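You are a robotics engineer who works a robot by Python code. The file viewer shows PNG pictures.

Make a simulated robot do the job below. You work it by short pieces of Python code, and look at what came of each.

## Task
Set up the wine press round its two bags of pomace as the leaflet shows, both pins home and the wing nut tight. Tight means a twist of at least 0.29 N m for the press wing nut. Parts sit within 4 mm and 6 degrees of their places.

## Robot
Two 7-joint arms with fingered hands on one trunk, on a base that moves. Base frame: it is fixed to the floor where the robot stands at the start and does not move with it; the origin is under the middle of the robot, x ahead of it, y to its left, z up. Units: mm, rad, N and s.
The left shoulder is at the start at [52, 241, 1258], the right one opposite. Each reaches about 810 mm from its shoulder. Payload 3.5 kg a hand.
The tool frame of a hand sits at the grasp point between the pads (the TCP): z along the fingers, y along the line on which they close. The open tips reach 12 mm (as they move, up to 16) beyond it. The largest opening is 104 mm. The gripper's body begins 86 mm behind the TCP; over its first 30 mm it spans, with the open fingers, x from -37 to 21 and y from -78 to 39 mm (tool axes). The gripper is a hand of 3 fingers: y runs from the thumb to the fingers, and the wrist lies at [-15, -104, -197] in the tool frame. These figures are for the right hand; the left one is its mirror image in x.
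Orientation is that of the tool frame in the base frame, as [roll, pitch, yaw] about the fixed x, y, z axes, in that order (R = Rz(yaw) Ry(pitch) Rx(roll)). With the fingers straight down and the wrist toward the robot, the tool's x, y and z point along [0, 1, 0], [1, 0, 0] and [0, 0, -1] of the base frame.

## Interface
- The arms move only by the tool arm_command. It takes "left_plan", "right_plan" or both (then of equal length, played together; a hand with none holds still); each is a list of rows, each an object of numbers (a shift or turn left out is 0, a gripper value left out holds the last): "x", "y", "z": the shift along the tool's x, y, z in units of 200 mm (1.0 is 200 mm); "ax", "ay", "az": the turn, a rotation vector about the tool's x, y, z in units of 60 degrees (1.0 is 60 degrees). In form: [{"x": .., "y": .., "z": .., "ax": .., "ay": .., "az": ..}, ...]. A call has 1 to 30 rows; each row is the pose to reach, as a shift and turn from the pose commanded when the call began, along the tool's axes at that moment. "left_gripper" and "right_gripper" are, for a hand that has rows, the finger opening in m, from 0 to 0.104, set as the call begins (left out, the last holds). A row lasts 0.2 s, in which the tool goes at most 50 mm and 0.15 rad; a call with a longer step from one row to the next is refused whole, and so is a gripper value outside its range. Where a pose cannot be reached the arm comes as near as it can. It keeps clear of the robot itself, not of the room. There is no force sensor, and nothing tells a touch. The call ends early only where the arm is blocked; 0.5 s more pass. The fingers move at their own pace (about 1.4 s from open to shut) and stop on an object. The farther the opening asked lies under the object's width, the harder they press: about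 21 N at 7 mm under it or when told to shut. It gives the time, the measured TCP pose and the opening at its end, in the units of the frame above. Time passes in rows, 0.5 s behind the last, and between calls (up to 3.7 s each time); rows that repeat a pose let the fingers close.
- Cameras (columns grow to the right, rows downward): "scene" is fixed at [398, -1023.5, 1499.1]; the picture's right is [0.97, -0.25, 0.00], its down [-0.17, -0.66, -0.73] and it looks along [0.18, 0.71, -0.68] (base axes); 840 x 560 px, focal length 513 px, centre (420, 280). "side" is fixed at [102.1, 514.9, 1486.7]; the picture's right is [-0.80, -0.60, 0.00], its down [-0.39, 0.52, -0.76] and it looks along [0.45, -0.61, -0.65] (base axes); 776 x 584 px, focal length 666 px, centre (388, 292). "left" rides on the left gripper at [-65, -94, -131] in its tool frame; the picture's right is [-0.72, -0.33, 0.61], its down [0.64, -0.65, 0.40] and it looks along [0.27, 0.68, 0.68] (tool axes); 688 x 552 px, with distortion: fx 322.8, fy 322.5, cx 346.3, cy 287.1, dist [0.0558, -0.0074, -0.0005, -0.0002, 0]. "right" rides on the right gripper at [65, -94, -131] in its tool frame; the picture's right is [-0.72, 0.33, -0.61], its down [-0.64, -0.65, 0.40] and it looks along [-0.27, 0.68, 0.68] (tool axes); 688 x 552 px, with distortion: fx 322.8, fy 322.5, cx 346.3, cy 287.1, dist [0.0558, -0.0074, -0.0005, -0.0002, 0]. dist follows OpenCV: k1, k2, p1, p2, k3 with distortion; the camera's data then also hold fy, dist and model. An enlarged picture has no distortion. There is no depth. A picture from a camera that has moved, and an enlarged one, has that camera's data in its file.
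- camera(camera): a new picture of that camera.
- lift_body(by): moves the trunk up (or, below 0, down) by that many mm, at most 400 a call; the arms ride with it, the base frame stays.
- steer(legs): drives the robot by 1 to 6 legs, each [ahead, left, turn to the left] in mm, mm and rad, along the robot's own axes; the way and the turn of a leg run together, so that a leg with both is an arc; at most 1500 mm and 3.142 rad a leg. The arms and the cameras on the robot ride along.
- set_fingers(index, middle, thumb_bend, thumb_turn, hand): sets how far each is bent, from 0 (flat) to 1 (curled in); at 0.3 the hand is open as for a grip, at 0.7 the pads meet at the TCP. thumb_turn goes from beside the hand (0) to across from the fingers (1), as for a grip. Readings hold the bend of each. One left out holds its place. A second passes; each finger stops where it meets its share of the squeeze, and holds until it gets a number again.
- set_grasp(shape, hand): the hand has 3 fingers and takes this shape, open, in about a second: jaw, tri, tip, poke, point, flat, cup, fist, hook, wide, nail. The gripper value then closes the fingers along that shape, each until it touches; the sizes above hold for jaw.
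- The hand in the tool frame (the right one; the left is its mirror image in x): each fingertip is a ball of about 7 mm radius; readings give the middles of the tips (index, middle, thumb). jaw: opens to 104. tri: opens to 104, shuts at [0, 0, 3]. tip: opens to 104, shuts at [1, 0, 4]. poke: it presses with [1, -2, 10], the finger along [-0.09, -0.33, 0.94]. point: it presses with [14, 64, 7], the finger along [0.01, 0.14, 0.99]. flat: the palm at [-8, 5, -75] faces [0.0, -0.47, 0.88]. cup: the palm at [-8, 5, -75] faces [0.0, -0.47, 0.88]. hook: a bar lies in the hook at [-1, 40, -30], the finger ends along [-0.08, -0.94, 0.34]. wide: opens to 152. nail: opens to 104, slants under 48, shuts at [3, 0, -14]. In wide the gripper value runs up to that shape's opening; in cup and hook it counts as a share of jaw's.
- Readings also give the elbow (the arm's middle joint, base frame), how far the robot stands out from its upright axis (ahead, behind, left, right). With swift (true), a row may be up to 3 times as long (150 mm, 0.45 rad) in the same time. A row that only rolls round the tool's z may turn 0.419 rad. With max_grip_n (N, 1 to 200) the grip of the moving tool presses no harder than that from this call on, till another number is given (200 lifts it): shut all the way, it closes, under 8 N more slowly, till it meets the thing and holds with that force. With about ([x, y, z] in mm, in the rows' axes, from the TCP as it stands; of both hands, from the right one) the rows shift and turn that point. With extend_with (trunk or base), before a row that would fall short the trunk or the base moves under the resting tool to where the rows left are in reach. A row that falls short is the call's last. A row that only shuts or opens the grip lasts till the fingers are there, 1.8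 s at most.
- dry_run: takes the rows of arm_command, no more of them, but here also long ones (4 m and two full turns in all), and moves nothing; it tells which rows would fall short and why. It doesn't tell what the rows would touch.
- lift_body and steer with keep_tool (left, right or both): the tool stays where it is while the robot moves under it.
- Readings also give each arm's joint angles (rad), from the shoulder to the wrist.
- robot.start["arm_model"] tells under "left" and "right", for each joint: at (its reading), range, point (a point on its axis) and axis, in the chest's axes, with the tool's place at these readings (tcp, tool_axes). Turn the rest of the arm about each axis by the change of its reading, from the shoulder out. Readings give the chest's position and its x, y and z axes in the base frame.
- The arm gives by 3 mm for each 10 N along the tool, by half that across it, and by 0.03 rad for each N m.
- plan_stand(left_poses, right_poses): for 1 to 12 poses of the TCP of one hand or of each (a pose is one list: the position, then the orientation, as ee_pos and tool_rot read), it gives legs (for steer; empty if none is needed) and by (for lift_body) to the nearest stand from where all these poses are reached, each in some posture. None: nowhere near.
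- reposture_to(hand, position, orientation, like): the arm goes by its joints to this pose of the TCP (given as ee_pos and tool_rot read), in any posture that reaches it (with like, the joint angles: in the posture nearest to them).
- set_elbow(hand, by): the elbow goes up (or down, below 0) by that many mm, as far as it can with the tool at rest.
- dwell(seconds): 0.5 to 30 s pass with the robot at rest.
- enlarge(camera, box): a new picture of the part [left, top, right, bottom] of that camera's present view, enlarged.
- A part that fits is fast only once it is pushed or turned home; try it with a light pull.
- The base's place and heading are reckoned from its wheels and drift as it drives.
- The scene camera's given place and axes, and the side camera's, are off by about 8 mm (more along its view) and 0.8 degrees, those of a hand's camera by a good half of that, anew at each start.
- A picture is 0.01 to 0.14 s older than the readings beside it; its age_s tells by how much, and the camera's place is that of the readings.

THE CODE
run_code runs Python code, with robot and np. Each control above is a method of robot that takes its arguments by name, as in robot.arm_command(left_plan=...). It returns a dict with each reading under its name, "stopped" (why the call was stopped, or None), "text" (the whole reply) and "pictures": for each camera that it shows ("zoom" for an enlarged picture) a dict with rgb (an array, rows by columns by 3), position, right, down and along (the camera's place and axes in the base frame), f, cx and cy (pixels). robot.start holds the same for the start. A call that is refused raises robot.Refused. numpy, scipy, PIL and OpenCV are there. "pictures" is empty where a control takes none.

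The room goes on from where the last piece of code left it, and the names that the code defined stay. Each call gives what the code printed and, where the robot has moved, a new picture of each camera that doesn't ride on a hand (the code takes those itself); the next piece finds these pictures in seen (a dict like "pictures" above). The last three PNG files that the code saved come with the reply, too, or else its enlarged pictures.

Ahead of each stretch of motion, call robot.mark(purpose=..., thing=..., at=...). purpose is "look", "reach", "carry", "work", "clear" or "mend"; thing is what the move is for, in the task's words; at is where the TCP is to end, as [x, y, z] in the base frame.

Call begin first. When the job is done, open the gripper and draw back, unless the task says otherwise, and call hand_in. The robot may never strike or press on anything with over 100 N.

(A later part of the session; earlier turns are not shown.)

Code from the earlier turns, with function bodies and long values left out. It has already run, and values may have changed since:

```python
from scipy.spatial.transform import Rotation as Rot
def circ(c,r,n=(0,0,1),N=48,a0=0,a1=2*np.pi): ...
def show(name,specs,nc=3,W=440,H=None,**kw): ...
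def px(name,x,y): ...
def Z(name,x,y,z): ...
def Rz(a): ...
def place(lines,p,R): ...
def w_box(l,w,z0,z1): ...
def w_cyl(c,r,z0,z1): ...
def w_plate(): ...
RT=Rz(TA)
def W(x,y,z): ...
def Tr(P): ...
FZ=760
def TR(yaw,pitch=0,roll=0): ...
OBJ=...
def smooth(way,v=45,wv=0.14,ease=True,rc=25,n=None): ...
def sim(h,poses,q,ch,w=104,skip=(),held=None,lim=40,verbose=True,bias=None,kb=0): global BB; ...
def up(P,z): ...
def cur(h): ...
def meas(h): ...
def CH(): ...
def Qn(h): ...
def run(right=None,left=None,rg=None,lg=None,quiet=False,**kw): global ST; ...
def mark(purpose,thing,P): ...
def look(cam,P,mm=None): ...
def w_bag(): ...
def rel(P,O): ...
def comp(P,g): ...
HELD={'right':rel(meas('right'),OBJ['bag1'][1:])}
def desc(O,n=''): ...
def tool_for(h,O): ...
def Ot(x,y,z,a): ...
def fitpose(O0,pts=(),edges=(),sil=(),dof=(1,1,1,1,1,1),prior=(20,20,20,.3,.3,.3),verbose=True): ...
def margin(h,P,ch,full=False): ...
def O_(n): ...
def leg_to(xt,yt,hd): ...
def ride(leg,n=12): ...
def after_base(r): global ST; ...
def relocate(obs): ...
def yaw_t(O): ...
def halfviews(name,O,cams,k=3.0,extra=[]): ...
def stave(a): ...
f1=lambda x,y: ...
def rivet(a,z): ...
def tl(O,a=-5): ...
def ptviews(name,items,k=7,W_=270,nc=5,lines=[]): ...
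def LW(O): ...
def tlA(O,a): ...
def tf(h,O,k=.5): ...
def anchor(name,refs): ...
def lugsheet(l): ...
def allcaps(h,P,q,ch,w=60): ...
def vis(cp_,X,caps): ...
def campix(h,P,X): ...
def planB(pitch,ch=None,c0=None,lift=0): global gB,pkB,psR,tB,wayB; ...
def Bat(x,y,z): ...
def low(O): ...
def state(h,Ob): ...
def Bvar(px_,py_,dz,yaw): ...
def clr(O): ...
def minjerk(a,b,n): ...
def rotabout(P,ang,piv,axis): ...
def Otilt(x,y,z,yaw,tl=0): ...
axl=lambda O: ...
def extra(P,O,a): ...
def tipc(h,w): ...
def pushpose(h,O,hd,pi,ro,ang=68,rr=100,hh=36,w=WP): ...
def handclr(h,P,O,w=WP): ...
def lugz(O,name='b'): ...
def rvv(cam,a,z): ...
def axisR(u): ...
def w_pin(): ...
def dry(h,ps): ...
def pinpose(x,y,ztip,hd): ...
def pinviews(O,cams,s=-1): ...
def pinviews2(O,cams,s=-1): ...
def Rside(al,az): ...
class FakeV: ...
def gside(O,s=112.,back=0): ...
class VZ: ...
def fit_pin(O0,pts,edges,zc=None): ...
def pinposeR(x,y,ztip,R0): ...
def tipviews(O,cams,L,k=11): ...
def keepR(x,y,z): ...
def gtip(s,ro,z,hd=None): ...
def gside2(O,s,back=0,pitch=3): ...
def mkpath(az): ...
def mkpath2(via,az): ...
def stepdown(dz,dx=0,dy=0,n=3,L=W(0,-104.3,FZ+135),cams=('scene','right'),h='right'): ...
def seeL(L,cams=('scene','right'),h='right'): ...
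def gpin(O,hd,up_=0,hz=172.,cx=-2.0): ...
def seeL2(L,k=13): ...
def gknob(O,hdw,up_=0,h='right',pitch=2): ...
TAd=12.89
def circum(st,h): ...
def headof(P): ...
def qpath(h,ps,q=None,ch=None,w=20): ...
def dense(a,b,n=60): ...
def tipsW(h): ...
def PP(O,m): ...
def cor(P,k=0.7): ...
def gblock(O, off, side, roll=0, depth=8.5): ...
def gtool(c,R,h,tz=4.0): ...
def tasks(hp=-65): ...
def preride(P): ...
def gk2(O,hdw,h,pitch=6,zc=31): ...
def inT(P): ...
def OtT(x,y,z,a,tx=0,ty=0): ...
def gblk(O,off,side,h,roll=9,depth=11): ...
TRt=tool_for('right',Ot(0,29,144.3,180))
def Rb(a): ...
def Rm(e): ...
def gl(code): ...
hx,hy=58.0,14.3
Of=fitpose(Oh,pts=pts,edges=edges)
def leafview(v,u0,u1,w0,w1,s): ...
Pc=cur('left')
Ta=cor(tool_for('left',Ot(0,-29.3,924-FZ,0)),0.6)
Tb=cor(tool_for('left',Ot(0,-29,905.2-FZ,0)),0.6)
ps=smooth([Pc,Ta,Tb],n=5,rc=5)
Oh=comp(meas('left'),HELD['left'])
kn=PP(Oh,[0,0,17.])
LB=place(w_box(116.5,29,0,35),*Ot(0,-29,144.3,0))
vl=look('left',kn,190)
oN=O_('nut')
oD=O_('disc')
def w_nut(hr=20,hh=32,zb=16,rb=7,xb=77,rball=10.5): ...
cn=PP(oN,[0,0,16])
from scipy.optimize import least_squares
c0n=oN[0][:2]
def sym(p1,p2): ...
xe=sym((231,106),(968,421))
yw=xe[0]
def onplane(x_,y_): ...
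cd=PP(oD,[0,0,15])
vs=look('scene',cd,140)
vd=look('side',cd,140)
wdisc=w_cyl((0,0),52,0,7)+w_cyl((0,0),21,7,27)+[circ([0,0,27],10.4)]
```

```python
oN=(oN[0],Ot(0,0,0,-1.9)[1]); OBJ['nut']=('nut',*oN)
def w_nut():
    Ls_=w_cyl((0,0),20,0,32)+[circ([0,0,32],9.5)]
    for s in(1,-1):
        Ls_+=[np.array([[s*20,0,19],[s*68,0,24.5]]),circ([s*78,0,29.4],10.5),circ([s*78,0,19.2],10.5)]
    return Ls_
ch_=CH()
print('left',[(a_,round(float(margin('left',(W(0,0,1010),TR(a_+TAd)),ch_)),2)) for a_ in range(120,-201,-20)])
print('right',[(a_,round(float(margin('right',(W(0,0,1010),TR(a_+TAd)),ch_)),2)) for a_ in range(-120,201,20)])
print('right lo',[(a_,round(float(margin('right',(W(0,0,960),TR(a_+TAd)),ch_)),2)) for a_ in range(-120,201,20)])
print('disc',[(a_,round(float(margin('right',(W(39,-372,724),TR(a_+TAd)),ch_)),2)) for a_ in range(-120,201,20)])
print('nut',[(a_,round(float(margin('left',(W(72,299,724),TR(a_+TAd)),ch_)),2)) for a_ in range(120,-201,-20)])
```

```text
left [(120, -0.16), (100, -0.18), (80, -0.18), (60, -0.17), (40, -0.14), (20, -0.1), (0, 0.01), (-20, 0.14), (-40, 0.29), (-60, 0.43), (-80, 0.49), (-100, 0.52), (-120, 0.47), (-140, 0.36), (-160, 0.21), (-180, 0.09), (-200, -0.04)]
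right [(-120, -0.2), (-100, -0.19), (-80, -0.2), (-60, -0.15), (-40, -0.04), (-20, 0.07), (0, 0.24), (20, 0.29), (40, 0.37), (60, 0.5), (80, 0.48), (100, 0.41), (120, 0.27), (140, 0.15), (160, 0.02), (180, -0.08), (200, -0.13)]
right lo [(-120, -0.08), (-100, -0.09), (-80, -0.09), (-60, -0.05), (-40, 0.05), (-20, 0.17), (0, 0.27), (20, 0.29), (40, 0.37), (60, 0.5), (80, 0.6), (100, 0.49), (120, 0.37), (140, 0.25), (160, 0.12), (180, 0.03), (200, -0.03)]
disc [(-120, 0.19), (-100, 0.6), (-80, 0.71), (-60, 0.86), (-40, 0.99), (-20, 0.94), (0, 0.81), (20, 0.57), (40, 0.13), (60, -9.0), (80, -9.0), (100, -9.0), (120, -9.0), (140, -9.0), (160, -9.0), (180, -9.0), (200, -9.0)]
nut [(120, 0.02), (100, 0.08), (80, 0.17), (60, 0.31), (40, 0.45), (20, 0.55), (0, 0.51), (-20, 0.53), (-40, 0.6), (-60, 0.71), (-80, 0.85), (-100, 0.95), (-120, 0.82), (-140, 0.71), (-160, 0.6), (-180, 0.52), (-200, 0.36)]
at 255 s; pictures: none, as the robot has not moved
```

```python
def chest_at(lf):
    pit=0.089-0.052/70*lf if lf<0 else max(0.0,0.089-0.052/70*lf)
    dx=32.5+(pit-0.089)/0.052*18
    Rb_=Rz(-15.0+0.45+TAd)
    return (W(-402.8,154.4,0)+Rb_@np.array([dx,-4,1258.6+lf]),Rb_@Rot.from_euler('y',pit).as_matrix())
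print(chest_at(-70),CH())
for lf in [0,40,80,120]:
    c_=chest_at(lf); print('lift',lf)
    print(' L sp',[(a_,round(float(margin('left',(W(0,0,1010),TR(a_+TAd)),c_)),2)) for a_ in range(80,-201,-20)])
    print(' R sp',[(a_,round(float(margin('right',(W(0,0,1030),TR(a_+TAd)),c_)),2)) for a_ in range(-60,161,20)])
    print(' disc',[(a_,round(float(margin('right',(W(39,-372,724),TR(a_+TAd)),c_)),2)) for a_ in range(-80,41,20)])
    print(' nut',[(a_,round(float(margin('left',(W(72,299,724),TR(a_+TAd)),c_)),2)) for a_ in (-60,-92,-120)],' blk',round(float(margin('right',TRt,c_)),2))
```

```text
(array([ 171.13,  -95.2 , 1188.6 ]), array([[ 0.99,  0.03,  0.14],
       [-0.03,  1.  , -0.  ],
       [-0.14,  0.  ,  0.99]])) (array([ 170.69,  -88.41, 1190.  ]), array([[ 0.99,  0.04,  0.14],
       [-0.04,  1.  , -0.01],
       [-0.14,  0.  ,  0.99]]))
lift 0
 L sp [(80, 0.01), (60, -0.0), (40, 0.03), (20, 0.1), (0, 0.19), (-20, 0.32), (-40, 0.49), (-60, 0.57), (-80, 0.66), (-100, 0.69), (-120, 0.61), (-140, 0.48), (-160, 0.34), (-180, 0.21), (-200, 0.1)]
 R sp [(-60, -0.02), (-40, 0.09), (-20, 0.21), (0, 0.34), (20, 0.36), (40, 0.44), (60, 0.57), (80, 0.61), (100, 0.52), (120, 0.37), (140, 0.24), (160, 0.14)]
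 disc [(-80, 0.34), (-60, 0.55), (-40, 0.61), (-20, 0.55), (0, 0.35), (20, -9.0), (40, -9.0)]
 nut [(-60, 1.04), (-92, 0.85), (-120, 0.57)]  blk 0.65
lift 40
 L sp [(80, 0.01), (60, 0.09), (40, 0.15), (20, 0.19), (0, 0.3), (-20, 0.42), (-40, 0.58), (-60, 0.64), (-80, 0.73), (-100, 0.7), (-120, 0.64), (-140, 0.53), (-160, 0.39), (-180, 0.2), (-200, -9.0)]
 R sp [(-60, 0.1), (-40, 0.21), (-20, 0.33), (0, 0.4), (20, 0.42), (40, 0.5), (60, 0.64), (80, 0.7), (100, 0.59), (120, 0.44), (140, 0.33), (160, 0.2)]
 disc [(-80, -9.0), (-60, 0.0), (-40, 0.18), (-20, 0.03), (0, -9.0), (20, -9.0), (40, -9.0)]
 nut [(-60, 0.9), (-92, 0.57), (-120, 0.08)]  blk 0.76
lift 80
 L sp [(80, -0.04), (60, 0.08), (40, 0.17), (20, 0.28), (0, 0.39), (-20, 0.52), (-40, 0.67), (-60, 0.73), (-80, 0.75), (-100, 0.71), (-120, 0.63), (-140, 0.5), (-160, 0.32), (-180, -9.0), (-200, -9.0)]
 R sp [(-60, 0.22), (-40, 0.3), (-20, 0.43), (0, 0.48), (20, 0.5), (40, 0.59), (60, 0.73), (80, 0.77), (100, 0.65), (120, 0.52), (140, 0.4), (160, 0.29)]
 disc [(-80, -9.0), (-60, -9.0), (-40, -9.0), (-20, -9.0), (0, -9.0), (20, -9.0), (40, -9.0)]
 nut [(-60, 0.6), (-92, 0.02), (-120, -9.0)]  blk 0.9
lift 120
 L sp [(80, -9.0), (60, 0.04), (40, 0.17), (20, 0.29), (0, 0.42), (-20, 0.55), (-40, 0.65), (-60, 0.71), (-80, 0.73), (-100, 0.68), (-120, 0.58), (-140, 0.43), (-160, 0.0), (-180, -9.0), (-200, -9.0)]
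 R sp [(-60, 0.34), (-40, 0.39), (-20, 0.52), (0, 0.58), (20, 0.61), (40, 0.7), (60, 0.84), (80, 0.86), (100, 0.73), (120, 0.6), (140, 0.46), (160, 0.25)]
 disc [(-80, -9.0), (-60, -9.0), (-40, -9.0), (-20, -9.0), (0, -9.0), (20, -9.0), (40, -9.0)]
 nut [(-60, 0.06), (-92, -9.0), (-120, -9.0)]  blk 0.86
at 255 s; pictures: none, as the robot has not moved
```

```python
OBJ['blockL']=('block',*Ot(-0.4,-29,144.3,0))
def ghub(O,hd,h,zc,pitch=0):
    R_=TR(hd+TAd,pitch); c_=PP(O,[0,0,zc])
    return (c_-R_@np.array([-1.5 if h=='right' else 1.5,-1.0,3.8]),R_)
GN=ghub(oN,-80,'left',20)
Pc=cur('left'); A=(Pc[0]+RT@np.array([-8,0,62.]),Pc[1])
psA=[Pc,Pc]+minjerk(Pc,A,4)
Pr=cur('right'); Ar=(Pr[0]+RT@np.array([-3,22,95.]),Rz(9)@Pr[1])
psAr=minjerk(Pr,Ar,6)
oL=sim('left',psA,Qn('left'),CH(),40,skip=('blockL',)); oR=sim('right',psAr,Qn('right'),CH(),26,held=('blockR',*HELD['right']))
way=[A,(W(-35,-15,1040),A[1]),(W(10,110,1040),TR(-86+TAd)),(W(65,250,950),TR(-82+TAd)),up(GN,110),up(GN,50)]
psL=smooth(way,v=40,wv=0.13); oL=sim('left',psL,oL[0],CH(),60)
way=[Ar,tool_for('right',(W(-68,-430,910),Rb(50))),tool_for('right',(W(-48,-290,1000),Rb(105))),tool_for('right',(W(-28,-120,1022),Rb(160))),tool_for('right',Ot(0,22,1022-FZ,180)),tool_for('right',Ot(0,38,985-FZ,180)),tool_for('right',Ot(0,34,936-FZ,180))]
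psR=smooth(way,v=45,wv=0.14,rc=20); oR=sim('right',psR,oR[0],CH(),26,held=('blockR',*HELD['right']))
print(len(psL),len(psR)); print([ (Tr(p_[0]).round(),Tr(psL[min(i_,len(psL)-1)][0]).round()) for i_,p_ in enumerate(psR) if i_%4==0])
```

```text
left rows 6 ikerr 0.0 q_end [ 1.24  0.15 -1.11  2.    0.89 -1.5   0.2 ] margin [1.73 0.55 1.38 0.51 1.97 0.5  2.8 ] elbow_end(tray) [  -2.  319. 1061.] maxdq 0.05
    [(2.0, 'tip-plateR', 0), (9.6, 'tip-halfB', 1), (9.6, 'tip-spindle', 0), (13.2, 'idx-halfB', 1), (13.8, 'thb-spindle', 1), (18.0, 'mid-halfB', 1), (18.8, 'thb-plateR', 1), (22.0, 'mid-pin1', 1), (24.2, 'tip-halfA', 0)]
right rows 6 ikerr 0.0 q_end [ 1.02  1.06 -1.1   1.34  0.62 -1.42  1.46] margin [1.95 1.21 1.44 0.81 2.25 0.59 1.49] elbow_end(tray) [-328. -371. 1088.] maxdq 0.14
    [(20.6, 'tip-table', 0), (33.5, 'idx-table', 0), (35.8, 'mid-table', 0)]
left rows 16 ikerr 0.0 q_end [ 0.4   0.97 -0.6   1.81  1.37 -0.96 -0.75] margin [1.56 0.55 1.5  0.35 1.42 0.41 2.25] elbow_end(tray) [-141.  585. 1016.] maxdq 0.11
    [(24.6, 'tip-spindle', 0), (32.3, 'tip-nut', 15)]
right rows 26 ikerr 0.0 q_end [ 1.29  0.57 -1.17  2.03  1.5  -1.23 -0.54] margin [1.52 0.95 1.4  0.25 1.14 0.59 1.56] elbow_end(tray) [-194. -293. 1088.] maxdq 0.15
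    [(10.7, 'blockR-spindle', 25), (14.8, 'thb-spindle', 25), (14.9, 'tip-spindle', 25), (16.7, 'blockR-halfA', 25), (16.9, 'blockR-halfB', 25), (18.8, 'blockR-plateL', 25), (19.9, 'blockR-plateR', 25), (27.4, 'tip-blockL', 25), (31.5, 'tip-plateR', 25)]
16 26
[(array([ -58., -502.,  836.]), array([ -35.,  -23., 1015.])), (array([ -50., -424.,  923.]), array([   6.,  100., 1039.])), (array([ -51., -341.,  980.]), array([ 53., 220., 969.])), (array([ -54., -258., 1029.]), array([ 70., 292., 847.])), (array([ -54., -171., 1042.]), array([ 70., 298., 774.])), (array([ -44.,  -60., 1050.]), array([ 70., 298., 774.])), (array([-28.,  37., 978.]), array([ 70., 298., 774.]))]
at 255 s; pictures: none, as the robot has not moved
```

```python
mark('clear','first block',A)
r=run(left=psA,right=psAr,lg=40)
vs=look('scene',W(0,-29,925),170); vl=look('left',W(0,-29,925),200); crr=PP(comp(meas('right'),HELD['right']),[0,0,17]); vr=look('right',crr,170)
show('b',[(vl,W(0,-29,925),3.4),(vs,W(0,-29,925),4.2),(vr,crr,3.4)],nc=3,W=620,lines=place(w_box(116.5,29,0,35),*Ot(0,-29,144.3,0))+place(w_box(116.5,29,0,35),*comp(meas('right'),HELD['right'])),gain=1.4)
d=dry('right',psR)
```

```text
t=256.2 right at [ 603.89 -664.06  823.7 ] tray [ -59.96 -513.22  823.7 ] err [-0.63 -0.8  -0.  ] rot [-0.32 -0.19  0.06] w 25.9 bend [0.61, 0.61, 0.59, 1.0]
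   tips [[5.9, 18.9, 4.2], [-11.0, 20.1, 4.0], [0.0, -20.0, 2.7]] q [ 1.02  1.06 -1.1   1.35  0.62 -1.41  1.47] elbow(tray) [-330. -373. 1086.]
t=256.2 left at [ 519.52 -188.28  995.1 ] tray [-36.08 -30.61 995.1 ] err [-0.76 -2.27 -0.52] rot [ 0.2  -0.16 -0.09] w 40.6 bend [0.55, 0.54, 0.54, 1.0]
   tips [[-6.8, 26.5, 4.3], [11.4, 28.3, 4.1], [0.6, -28.1, 2.9]] q [ 1.25  0.15 -1.12  2.    0.89 -1.5   0.21] elbow(tray) [  -2.  316. 1058.]
right hand would fall short: row 23 (row 23: the arm would meet the other arm; short by 19.0 mm and 0.052 rad; the last pose is in reach with the trunk moved by 200.0 mm; with extend_with the robot looks for a place from which the rows are in reach)
right fingertips at the last pose, as now bent (base frame): [[502.0, -101.0, 957.0], [518.0, -97.0, 959.0], [516.0, -138.0, 960.0]]
at 256 s; pictures: scene, side, b.png
```

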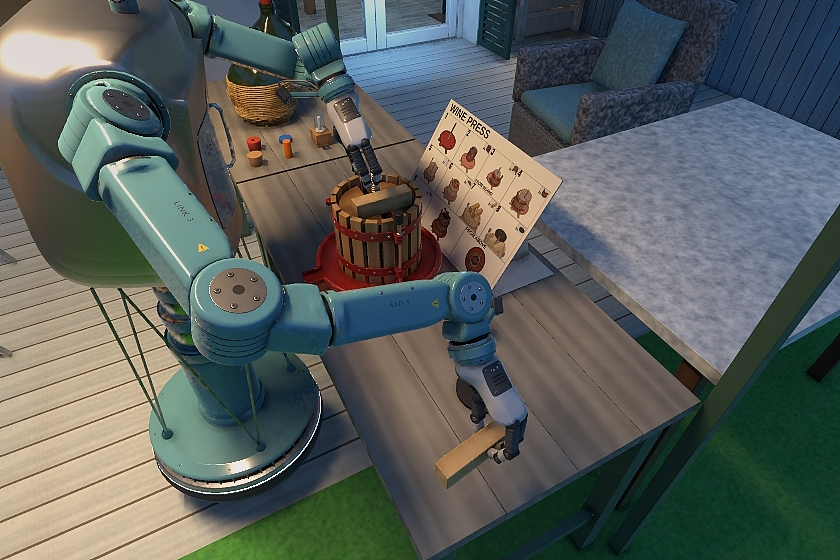

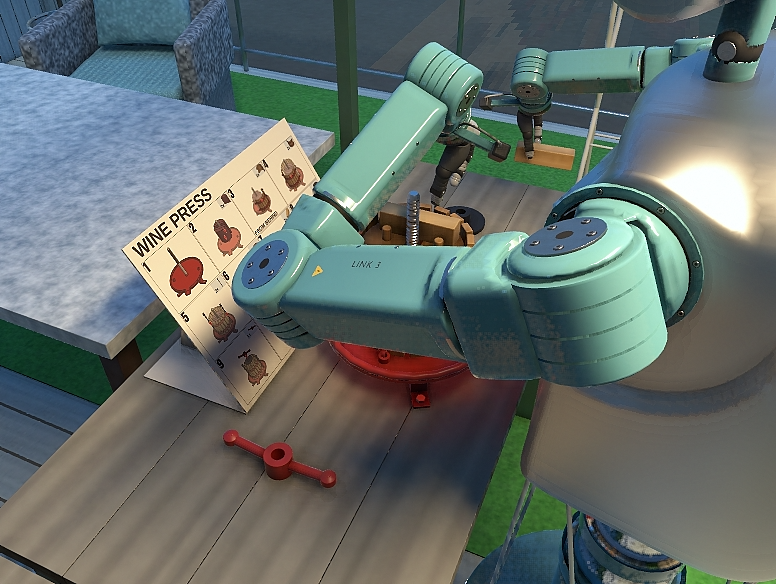

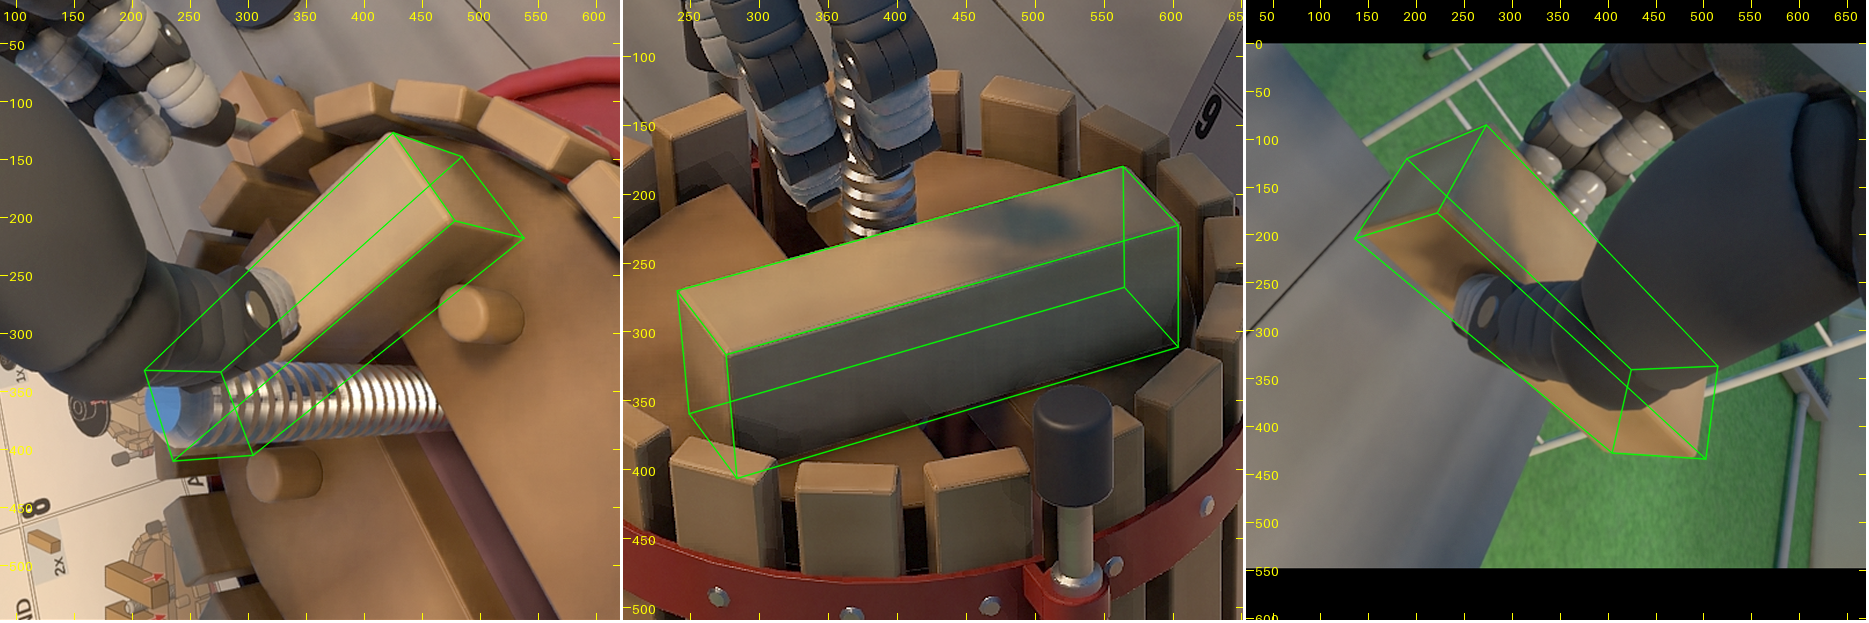

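```python
TRp=tool_for('right',Ot(0,29,144.3,180))
psL2=smooth([cur('left'),(W(-35,-15,1040),A[1]),(W(10,110,1040),TR(-86+TAd)),(W(65,250,950),TR(-82+TAd)),up(GN,110),up(GN,50)],n=19)
mark('carry','second block',TRp)
r=run(right=psR,left=psL2,lg=58)
Oh=comp(meas('right'),HELD['right']); kn=PP(Oh,[0,0,17.]); LB=place(w_box(116.5,29,0,35),*Oh); desc(Oh)
vr=look('right',kn,190); vd=look('side',kn,170); vs=look('scene',kn,170)
show('a',[(vr,kn,3.6),(vd,kn,4.4),(vs,kn,4.4)],nc=3,W=640,H=640,lines=LB,gain=1.4)
```

```text
t=261.9 right at [ 513.66 -122.83  961.9 ] tray [-27.19  34.49 961.9 ] err [ 1.22 -0.83 -2.58] rot [-0.03 -0.18  0.04] w 25.9 bend [0.61, 0.6, 0.59, 1.0]
   tips [[5.9, 18.9, 4.2], [-11.0, 20.1, 4.0], [0.0, -20.0, 2.7]] q [ 1.29  0.57 -1.17  2.03  1.49 -1.23 -0.54] elbow(tray) [-192. -292. 1087.]
t=261.9 left at [550.05 155.53 771.5 ] tray [ 70.37 297.72 771.5 ] err [-0.01 -0.35 -2.37] rot [-0.19 -0.08 -0.13] w 55.7 bend [0.48, 0.48, 0.5, 1.0]
   tips [[-5.9, 35.5, 3.6], [10.8, 36.1, 4.5], [0.2, -35.2, 3.1]] q [ 0.41  0.99 -0.63  1.81  1.38 -0.94 -0.75] elbow(tray) [-140.  584. 1018.]
 tray pos [  1.09  32.91 933.51] above floor 173.1 yaw -179.96 up axis (deg, tray x,y) [-0.17  0.07]
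at 262 s; pictures: scene, side, a.png
```

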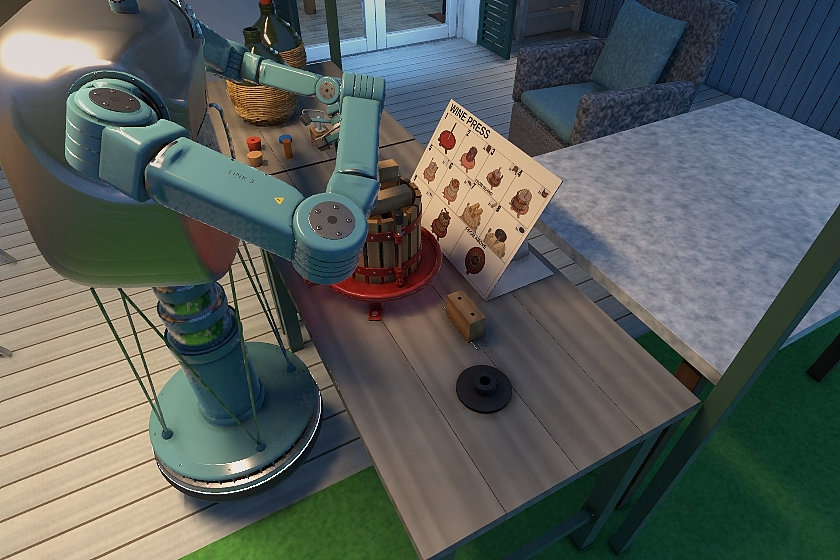

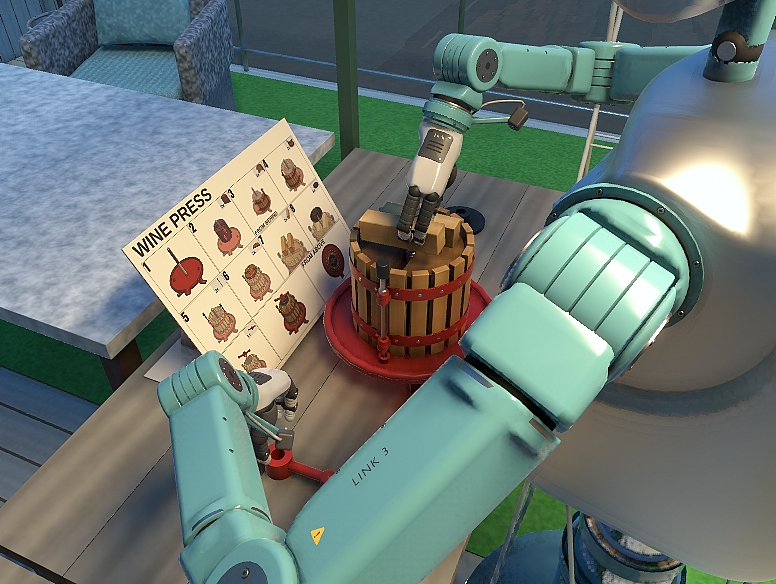

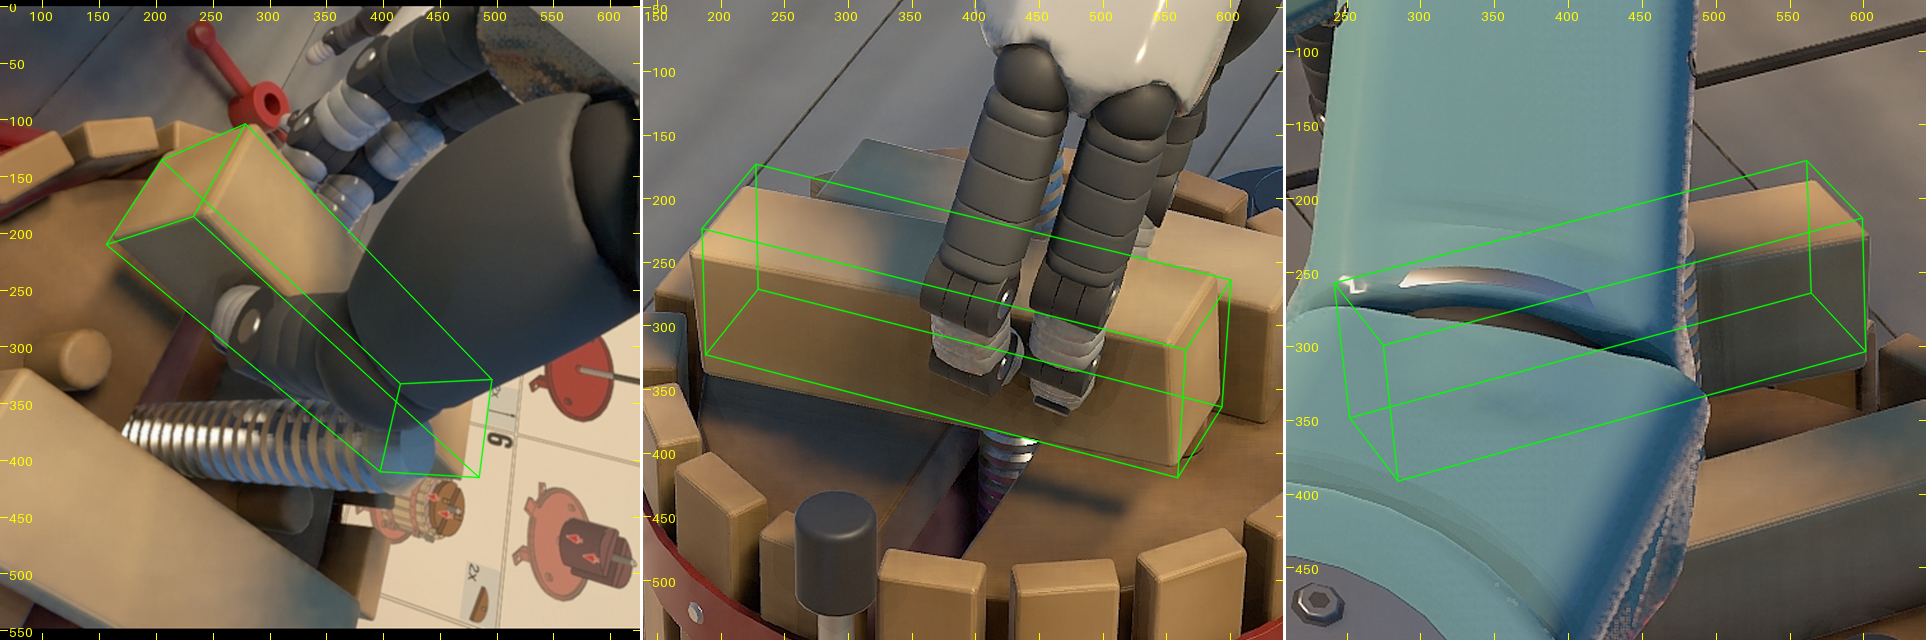

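```python
pts=[([-hx,-hy,35],*px('a',690,252)),([-hx,hy,35],*px('a',745,186)),([-hx,-hy,0],*px('a',705,375)),([hx,-hy,35],*px('a',1168,343)),([hx,hy,35],*px('a',1216,275)),([hx,-hy,0],*px('a',1170,466)),([hx,hy,0],*px('a',1221,396)),
     ([-hx,-hy,35],*px('a',1815,180)),([-hx,hy,35],*px('a',1870,235)),([-hx,hy,0],*px('a',1866,367)),([hx,hy,0],*px('a',110,238)),([hx,-hy,35],*px('a',252,124))]
Of=fitpose(Oh,pts=pts)
HELD['right']=rel(meas('right'),Of)
Pc=cur('right'); eM=meas('right')[0]-Pc[0]
def cor3(P,k=0.6): return (P[0]-k*eM,P[1])
Ta=cor3(tool_for('right',Ot(0,29.3,923-FZ,180))); Tb=cor3(tool_for('right',Ot(0,29,905.3-FZ,180)))
ps=smooth([Pc,Ta,Tb],n=5,rc=5); o=sim('right',ps,Qn('right'),CH(),26,held=('blockR',*HELD['right']))
o=sim('right',[Tb],o[0],CH(),38,skip=('blockR',))
```

```text
fit res [ 0.3 -0.2 -0.1 -0.4  0.3  0.2  0.4  0.2 -0.1 -0.6  0.8  1.3 -0.7  0.7 -0.1  0.1 -0.3 -0.3 -0.3  0.9  1.4  0.8  2.   0.5] sd [0.13 0.19 0.18] [0.46 0.18 0.19]
 tray pos [  1.39  33.27 931.66] above floor 171.2 yaw 179.69 up axis (deg, tray x,y) [3.71 1.85]
right rows 5 ikerr 0.0 q_end [ 1.2   0.64 -1.18  2.08  1.41 -1.13 -0.6 ] margin [1.69 0.99 1.38 0.42 1.38 0.8  2.4 ] elbow_end(tray) [-216. -305. 1069.] maxdq 0.04
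    [(2.2, 'blockR-plateR', 4), (2.3, 'blockR-plateL', 4), (3.2, 'tip-plateR', 4), (5.9, 'blockR-halfB', 3), (6.3, 'blockR-spindle', 4), (7.2, 'blockR-halfA', 2), (10.4, 'thb-blockL', 4), (11.2, 'tip-blockL', 4), (12.3, 'tip-halfB', 4)]
right rows 1 ikerr 0.0 q_end [ 1.2   0.64 -1.18  2.08  1.41 -1.13 -0.6 ] margin [1.77 1.04 1.38 0.43 1.45 0.88 2.4 ] elbow_end(tray) [-216. -305. 1069.] maxdq 0.00
    [(0.3, 'tip-plateR', 0), (7.0, 'tip-blockL', 0), (7.5, 'thb-blockL', 0), (8.0, 'tip-halfB', 0), (13.6, 'tip-spindle', 0), (14.3, 'idx-halfB', 0), (18.3, 'thb-spindle', 0), (19.4, 'thb-plateR', 0), (19.6, 'mid-halfB', 0)]
at 262 s; pictures: none, as the robot has not moved
```

```python
r=run(right=ps)
print([Tr(t_).round(1) for t_ in tipsW('right')])
Oh=comp(meas('right'),HELD['right']); kn=PP(Oh,[0,0,17.]); LB=place(w_box(116.5,29,0,35),*Ot(0,29,144.3,0)); desc(Oh)
vr=look('right',kn,190); vd=look('side',kn,170); vs=look('scene',kn,170)
show('a',[(vr,kn,3.6),(vd,kn,4.4),(vs,kn,4.4)],nc=3,W=640,H=640,lines=LB,gain=1.4)
```

```text
t=263.5 right at [ 510.52 -128.61  933.4 ] tray [-31.54  29.56 933.4 ] err [-0.39 -0.33 -1.79] rot [ 0.02 -0.13 -0.18] w 25.7 bend [0.61, 0.6, 0.59, 1.0]
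   tips [[5.9, 18.9, 4.2], [-11.0, 20.1, 4.0], [0.2, -21.0, 2.0]] q [ 1.21  0.64 -1.2   2.08  1.41 -1.11 -0.6 ] elbow(tray) [-215. -305. 1074.]
[array([-36.3,  48.6, 928.6]), array([-19.9,  49.7, 932.6]), array([-31.3,   8.6, 930.7])]
 tray pos [ -0.99  29.31 905.12] above floor 144.7 yaw 179.82 up axis (deg, tray x,y) [-0.13  0.01]
at 263 s; pictures: scene, side, a.png
```

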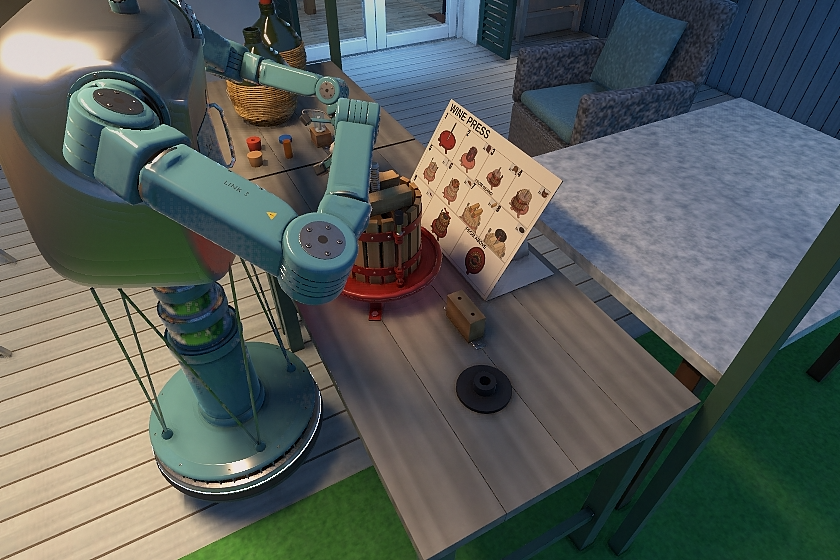

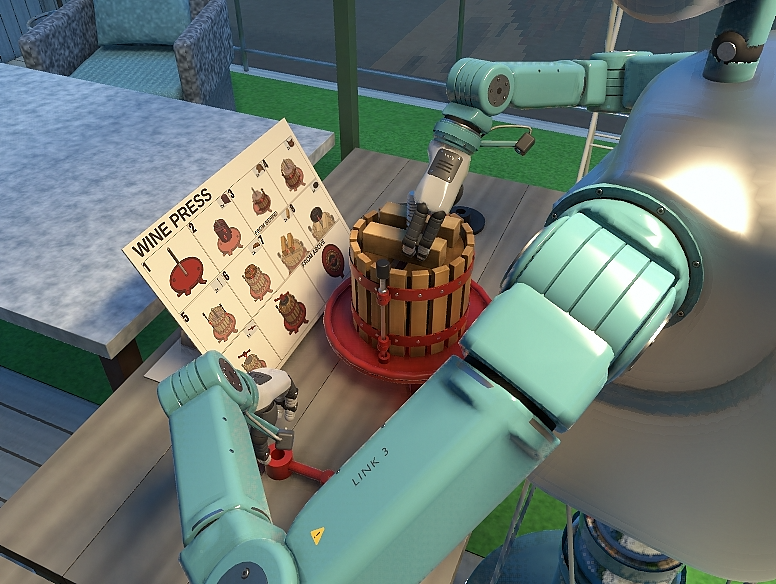

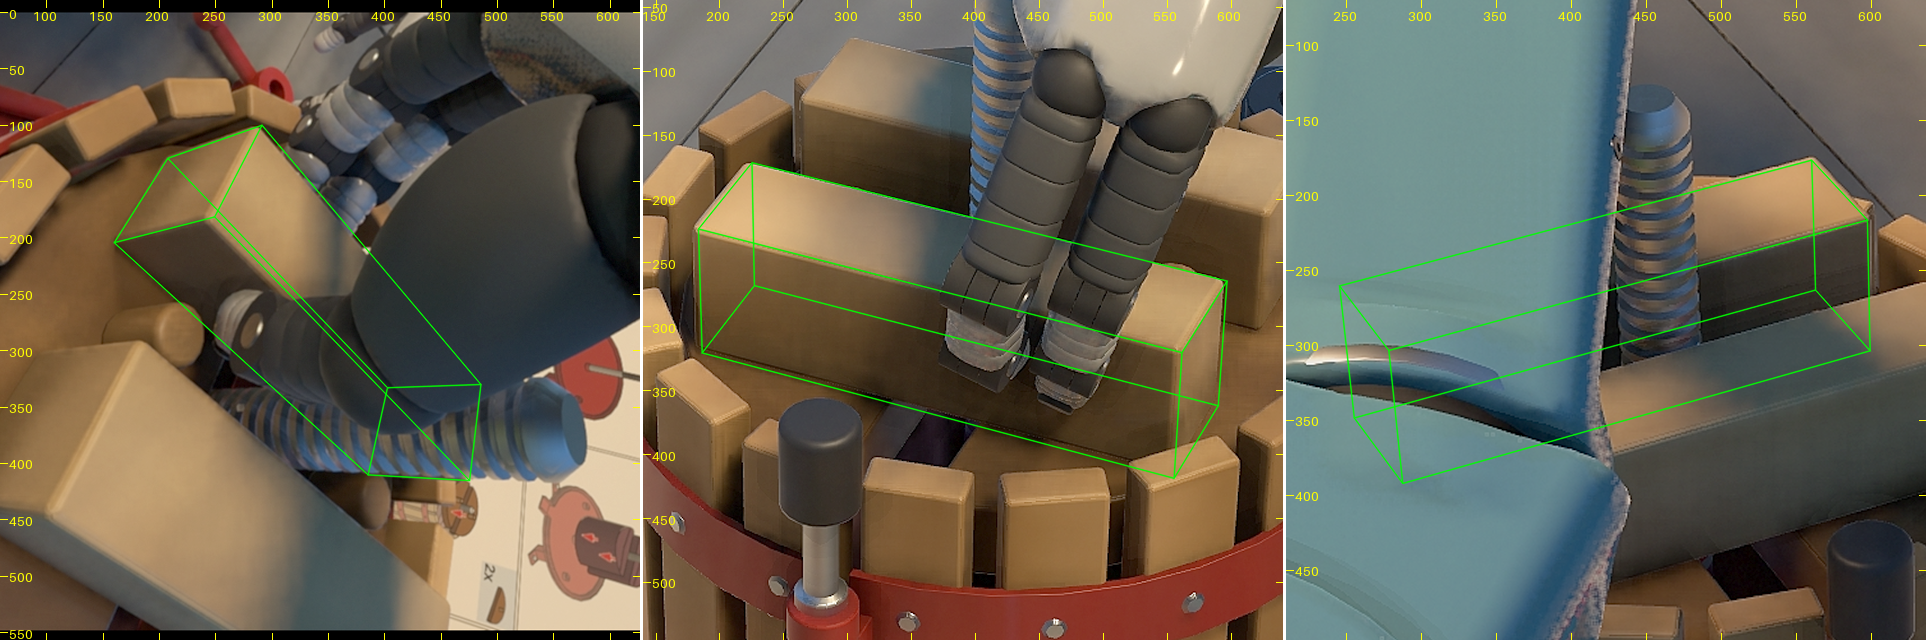

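```python
OBJ['blockR']=('block',*Ot(0.5,29.2,144.3,180))
GD=ghub(oD,0,'right',19)
Pc=cur('right'); A=(Pc[0]+RT@np.array([-8,0,62.]),Pc[1])
psA=[Pc,Pc]+minjerk(Pc,A,4)
oR=sim('right',psA,Qn('right'),CH(),37,skip=('blockR',))
way=[A,(W(-42,10,1035),A[1]),(W(-25,-110,1030),TR(65+TAd)),(W(20,-290,930),TR(22+TAd)),up(GD,105),up(GD,42)]
psR=smooth(way,v=45,wv=0.135); oR=sim('right',psR+minjerk(up(GD,42),GD,3),oR[0],CH(),58); qD=oR[0]
gD=rel(GD,oD); HELD['right']=gD
def Od(x_,y_,z_,a_): return (W(x_,y_,z_),Rz(a_)@oD[1])
way=[GD,up(GD,70),tool_for('right',Od(35,-290,920,15)),tool_for('right',Od(15,-130,1020,42)),tool_for('right',Od(0,-15,1022,58)),tool_for('right',Od(0,0,1002,60))]
ps=smooth(way,v=42,wv=0.13); oR=sim('right',ps,qD,CH(),40,held=('disc',*gD))
oR=sim('right',[tool_for('right',Od(0,0,940,60))],oR[0],CH(),52,held=('disc',*gD))
mark('clear','second block',A)
r=run(right=psA,rg=37)
vd=look('side',W(0,0,925),190); vr=look('right',W(0,0,925),220)
LB=place(w_box(116.5,29,0,35),*Ot(0,29,144.3,0))+place(w_box(116.5,29,0,35),*Ot(0,-29,144.3,0))+place(w_plate(),*Ot(0,0,124.3,0))[4:]+place(w_plate(),*Ot(0,0,124.3,180))[4:]
show('b',[(vr,W(0,0,925),3.8),(vd,W(0,0,925),4.4)],nc=2,W=760,lines=LB,gain=1.4)
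```

```text
right rows 6 ikerr 0.0 q_end [ 1.33  0.64 -1.12  2.14  1.53 -1.21 -0.5 ] margin [1.64 1.04 1.36 0.38 1.34 0.8  2.4 ] elbow_end(tray) [-203. -309. 1102.] maxdq 0.04
    [(0.4, 'tip-plateR', 0), (7.3, 'tip-blockL', 0), (7.8, 'thb-blockL', 1), (8.4, 'tip-halfB', 1), (13.6, 'tip-spindle', 0), (14.4, 'idx-halfB', 1), (18.3, 'thb-spindle', 1), (19.4, 'thb-plateR', 1), (19.7, 'mid-halfB', 0)]
right rows 19 ikerr 0.0 q_end [ 0.89  0.91 -1.14  1.16  1.28 -0.51 -0.1 ] margin [1.58 1.06 1.42 0.37 1.12 0.7  2.49] elbow_end(tray) [-313. -346. 1043.] maxdq 0.12
    [(1.3, 'tip-disc', 18), (8.4, 'tip-table', 18), (12.2, 'thb-disc', 18), (14.2, 'idx-disc', 18), (15.5, 'mid-disc', 18), (22.7, 'mid-table', 18), (23.7, 'idx-table', 18), (28.1, 'tip-spindle', 2), (32.2, 'thb-table', 18)]
right rows 16 ikerr 0.1 q_end [ 1.43  0.63 -1.11  2.01  1.48 -1.29  0.01] margin [1.51 1.03 1.43 0.5  1.34 0.69 2.94] elbow_end(tray) [-194. -309. 1126.] maxdq 0.12
    [(15.1, 'disc-spindle', 15), (23.5, 'tip-spindle', 15), (30.1, 'tip-table', 0), (39.6, 'idx-spindle', 15)]
right rows 1 ikerr 0.1 q_end [ 1.3   0.65 -1.17  2.02  1.36 -1.19 -0.04] margin [1.66 1.05 1.39 0.5  1.5  0.82 2.96] elbow_end(tray) [-208. -311. 1095.] maxdq 0.00
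    [(0.7, 'disc-blockL', 0), (0.8, 'disc-blockR', 0), (1.8, 'disc-spindle', 0), (8.7, 'tip-blockR', 0), (9.7, 'tip-blockL', 0), (16.5, 'thb-spindle', 0), (16.9, 'tip-spindle', 0), (17.8, 'disc-plateL', 0), (17.9, 'disc-plateR', 0)]
t=265.9 right at [ 504.   -131.67  993.7 ] tray [-38.58  28.03 993.7 ] err [ 0.89 -1.6  -3.49] rot [ 0.02 -0.13 -0.18] w 36.5 bend [0.56, 0.56, 0.55, 1.0]
   tips [[6.5, 25.2, 4.2], [-10.7, 24.6, 4.0], [-0.7, -26.2, 3.0]] q [ 1.32  0.64 -1.12  2.14  1.51 -1.21 -0.5 ] elbow(tray) [-203. -307. 1097.]
at 266 s; pictures: scene, side, b.png
```

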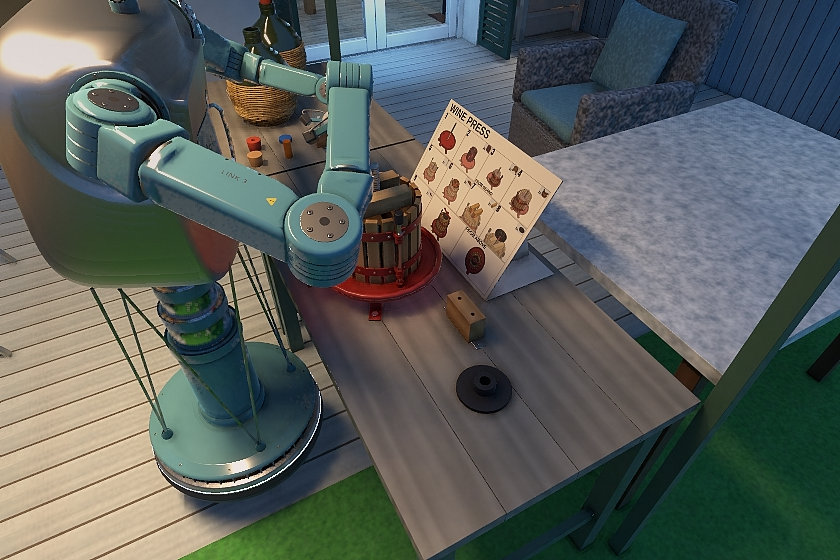

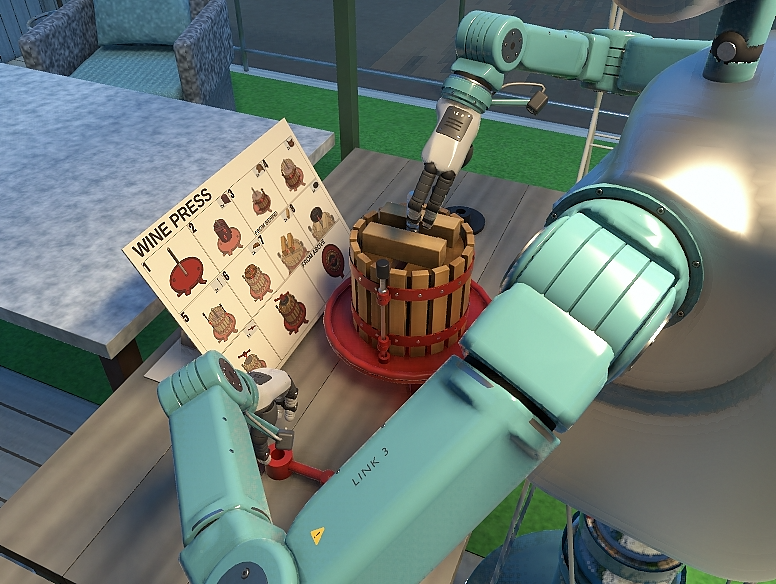

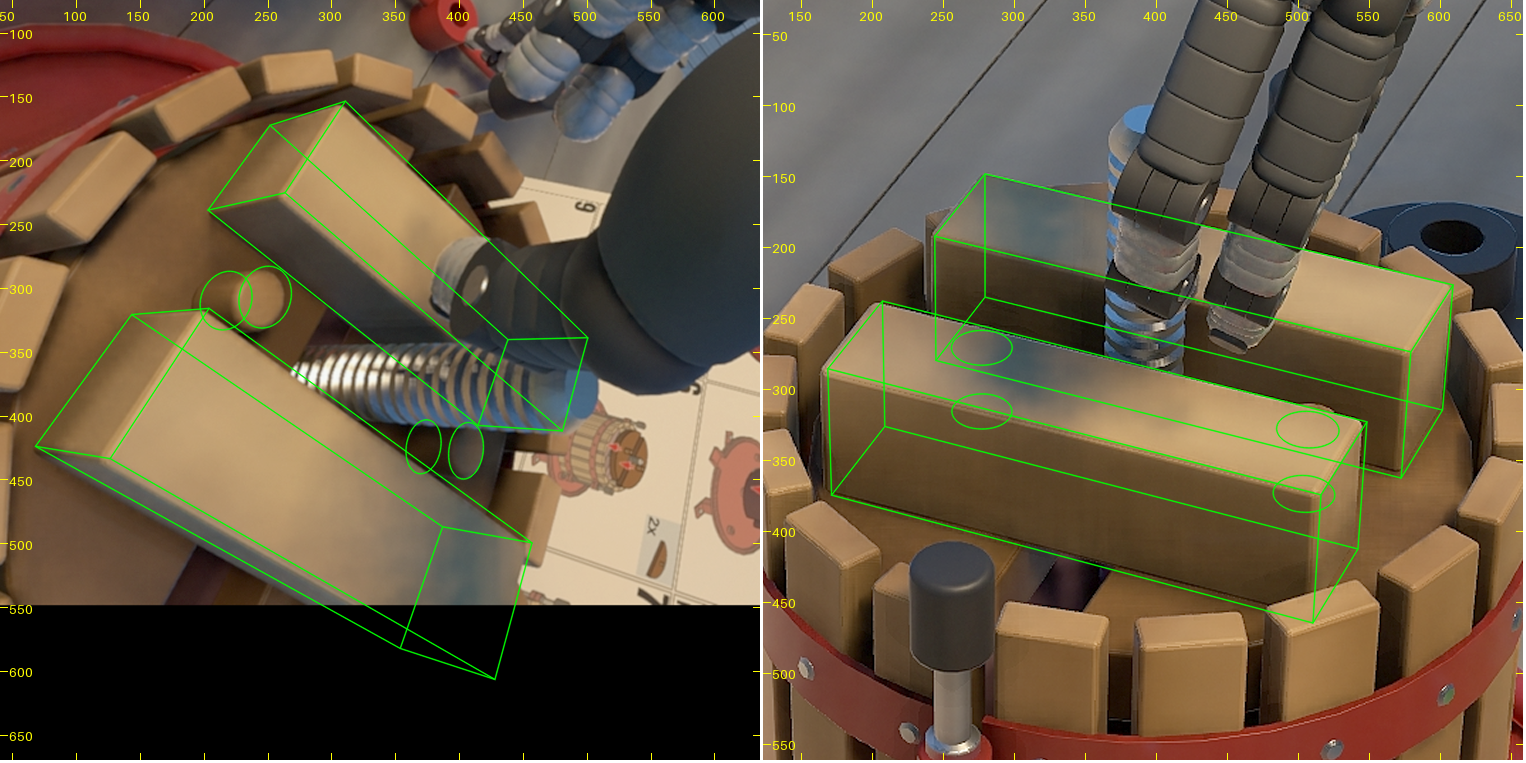

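```python
mark('reach','black disc',GD)
r=run(right=psR,rg=58)
cd=PP(oD,[0,0,20]); vr=look('right',cd,140); vs=look('scene',cd,140); vd=look('side',cd,140)
M=meas('right'); tp=tipsW('right')
show('a',[(vr,cd,5),(vs,cd,5),(vd,cd,5)],nc=3,W=620,lines=place(wdisc,*oD),gain=2)
```

```text
t=269.4 right at [ 670.69 -502.61  764.  ] tray [  41.17 -370.74  764.  ] err [ 1.05  0.08 -1.01] rot [-0.23 -0.26  0.03] w 55.9 bend [0.48, 0.48, 0.5, 1.0]
   tips [[5.2, 35.6, 3.7], [-10.5, 35.8, 3.2], [0.4, -36.6, 3.4]] q [ 0.91  0.99 -1.11  1.3   1.22 -0.59  0.01] elbow(tray) [-323. -360. 1060.]
at 269 s; pictures: scene, side, a.png
```

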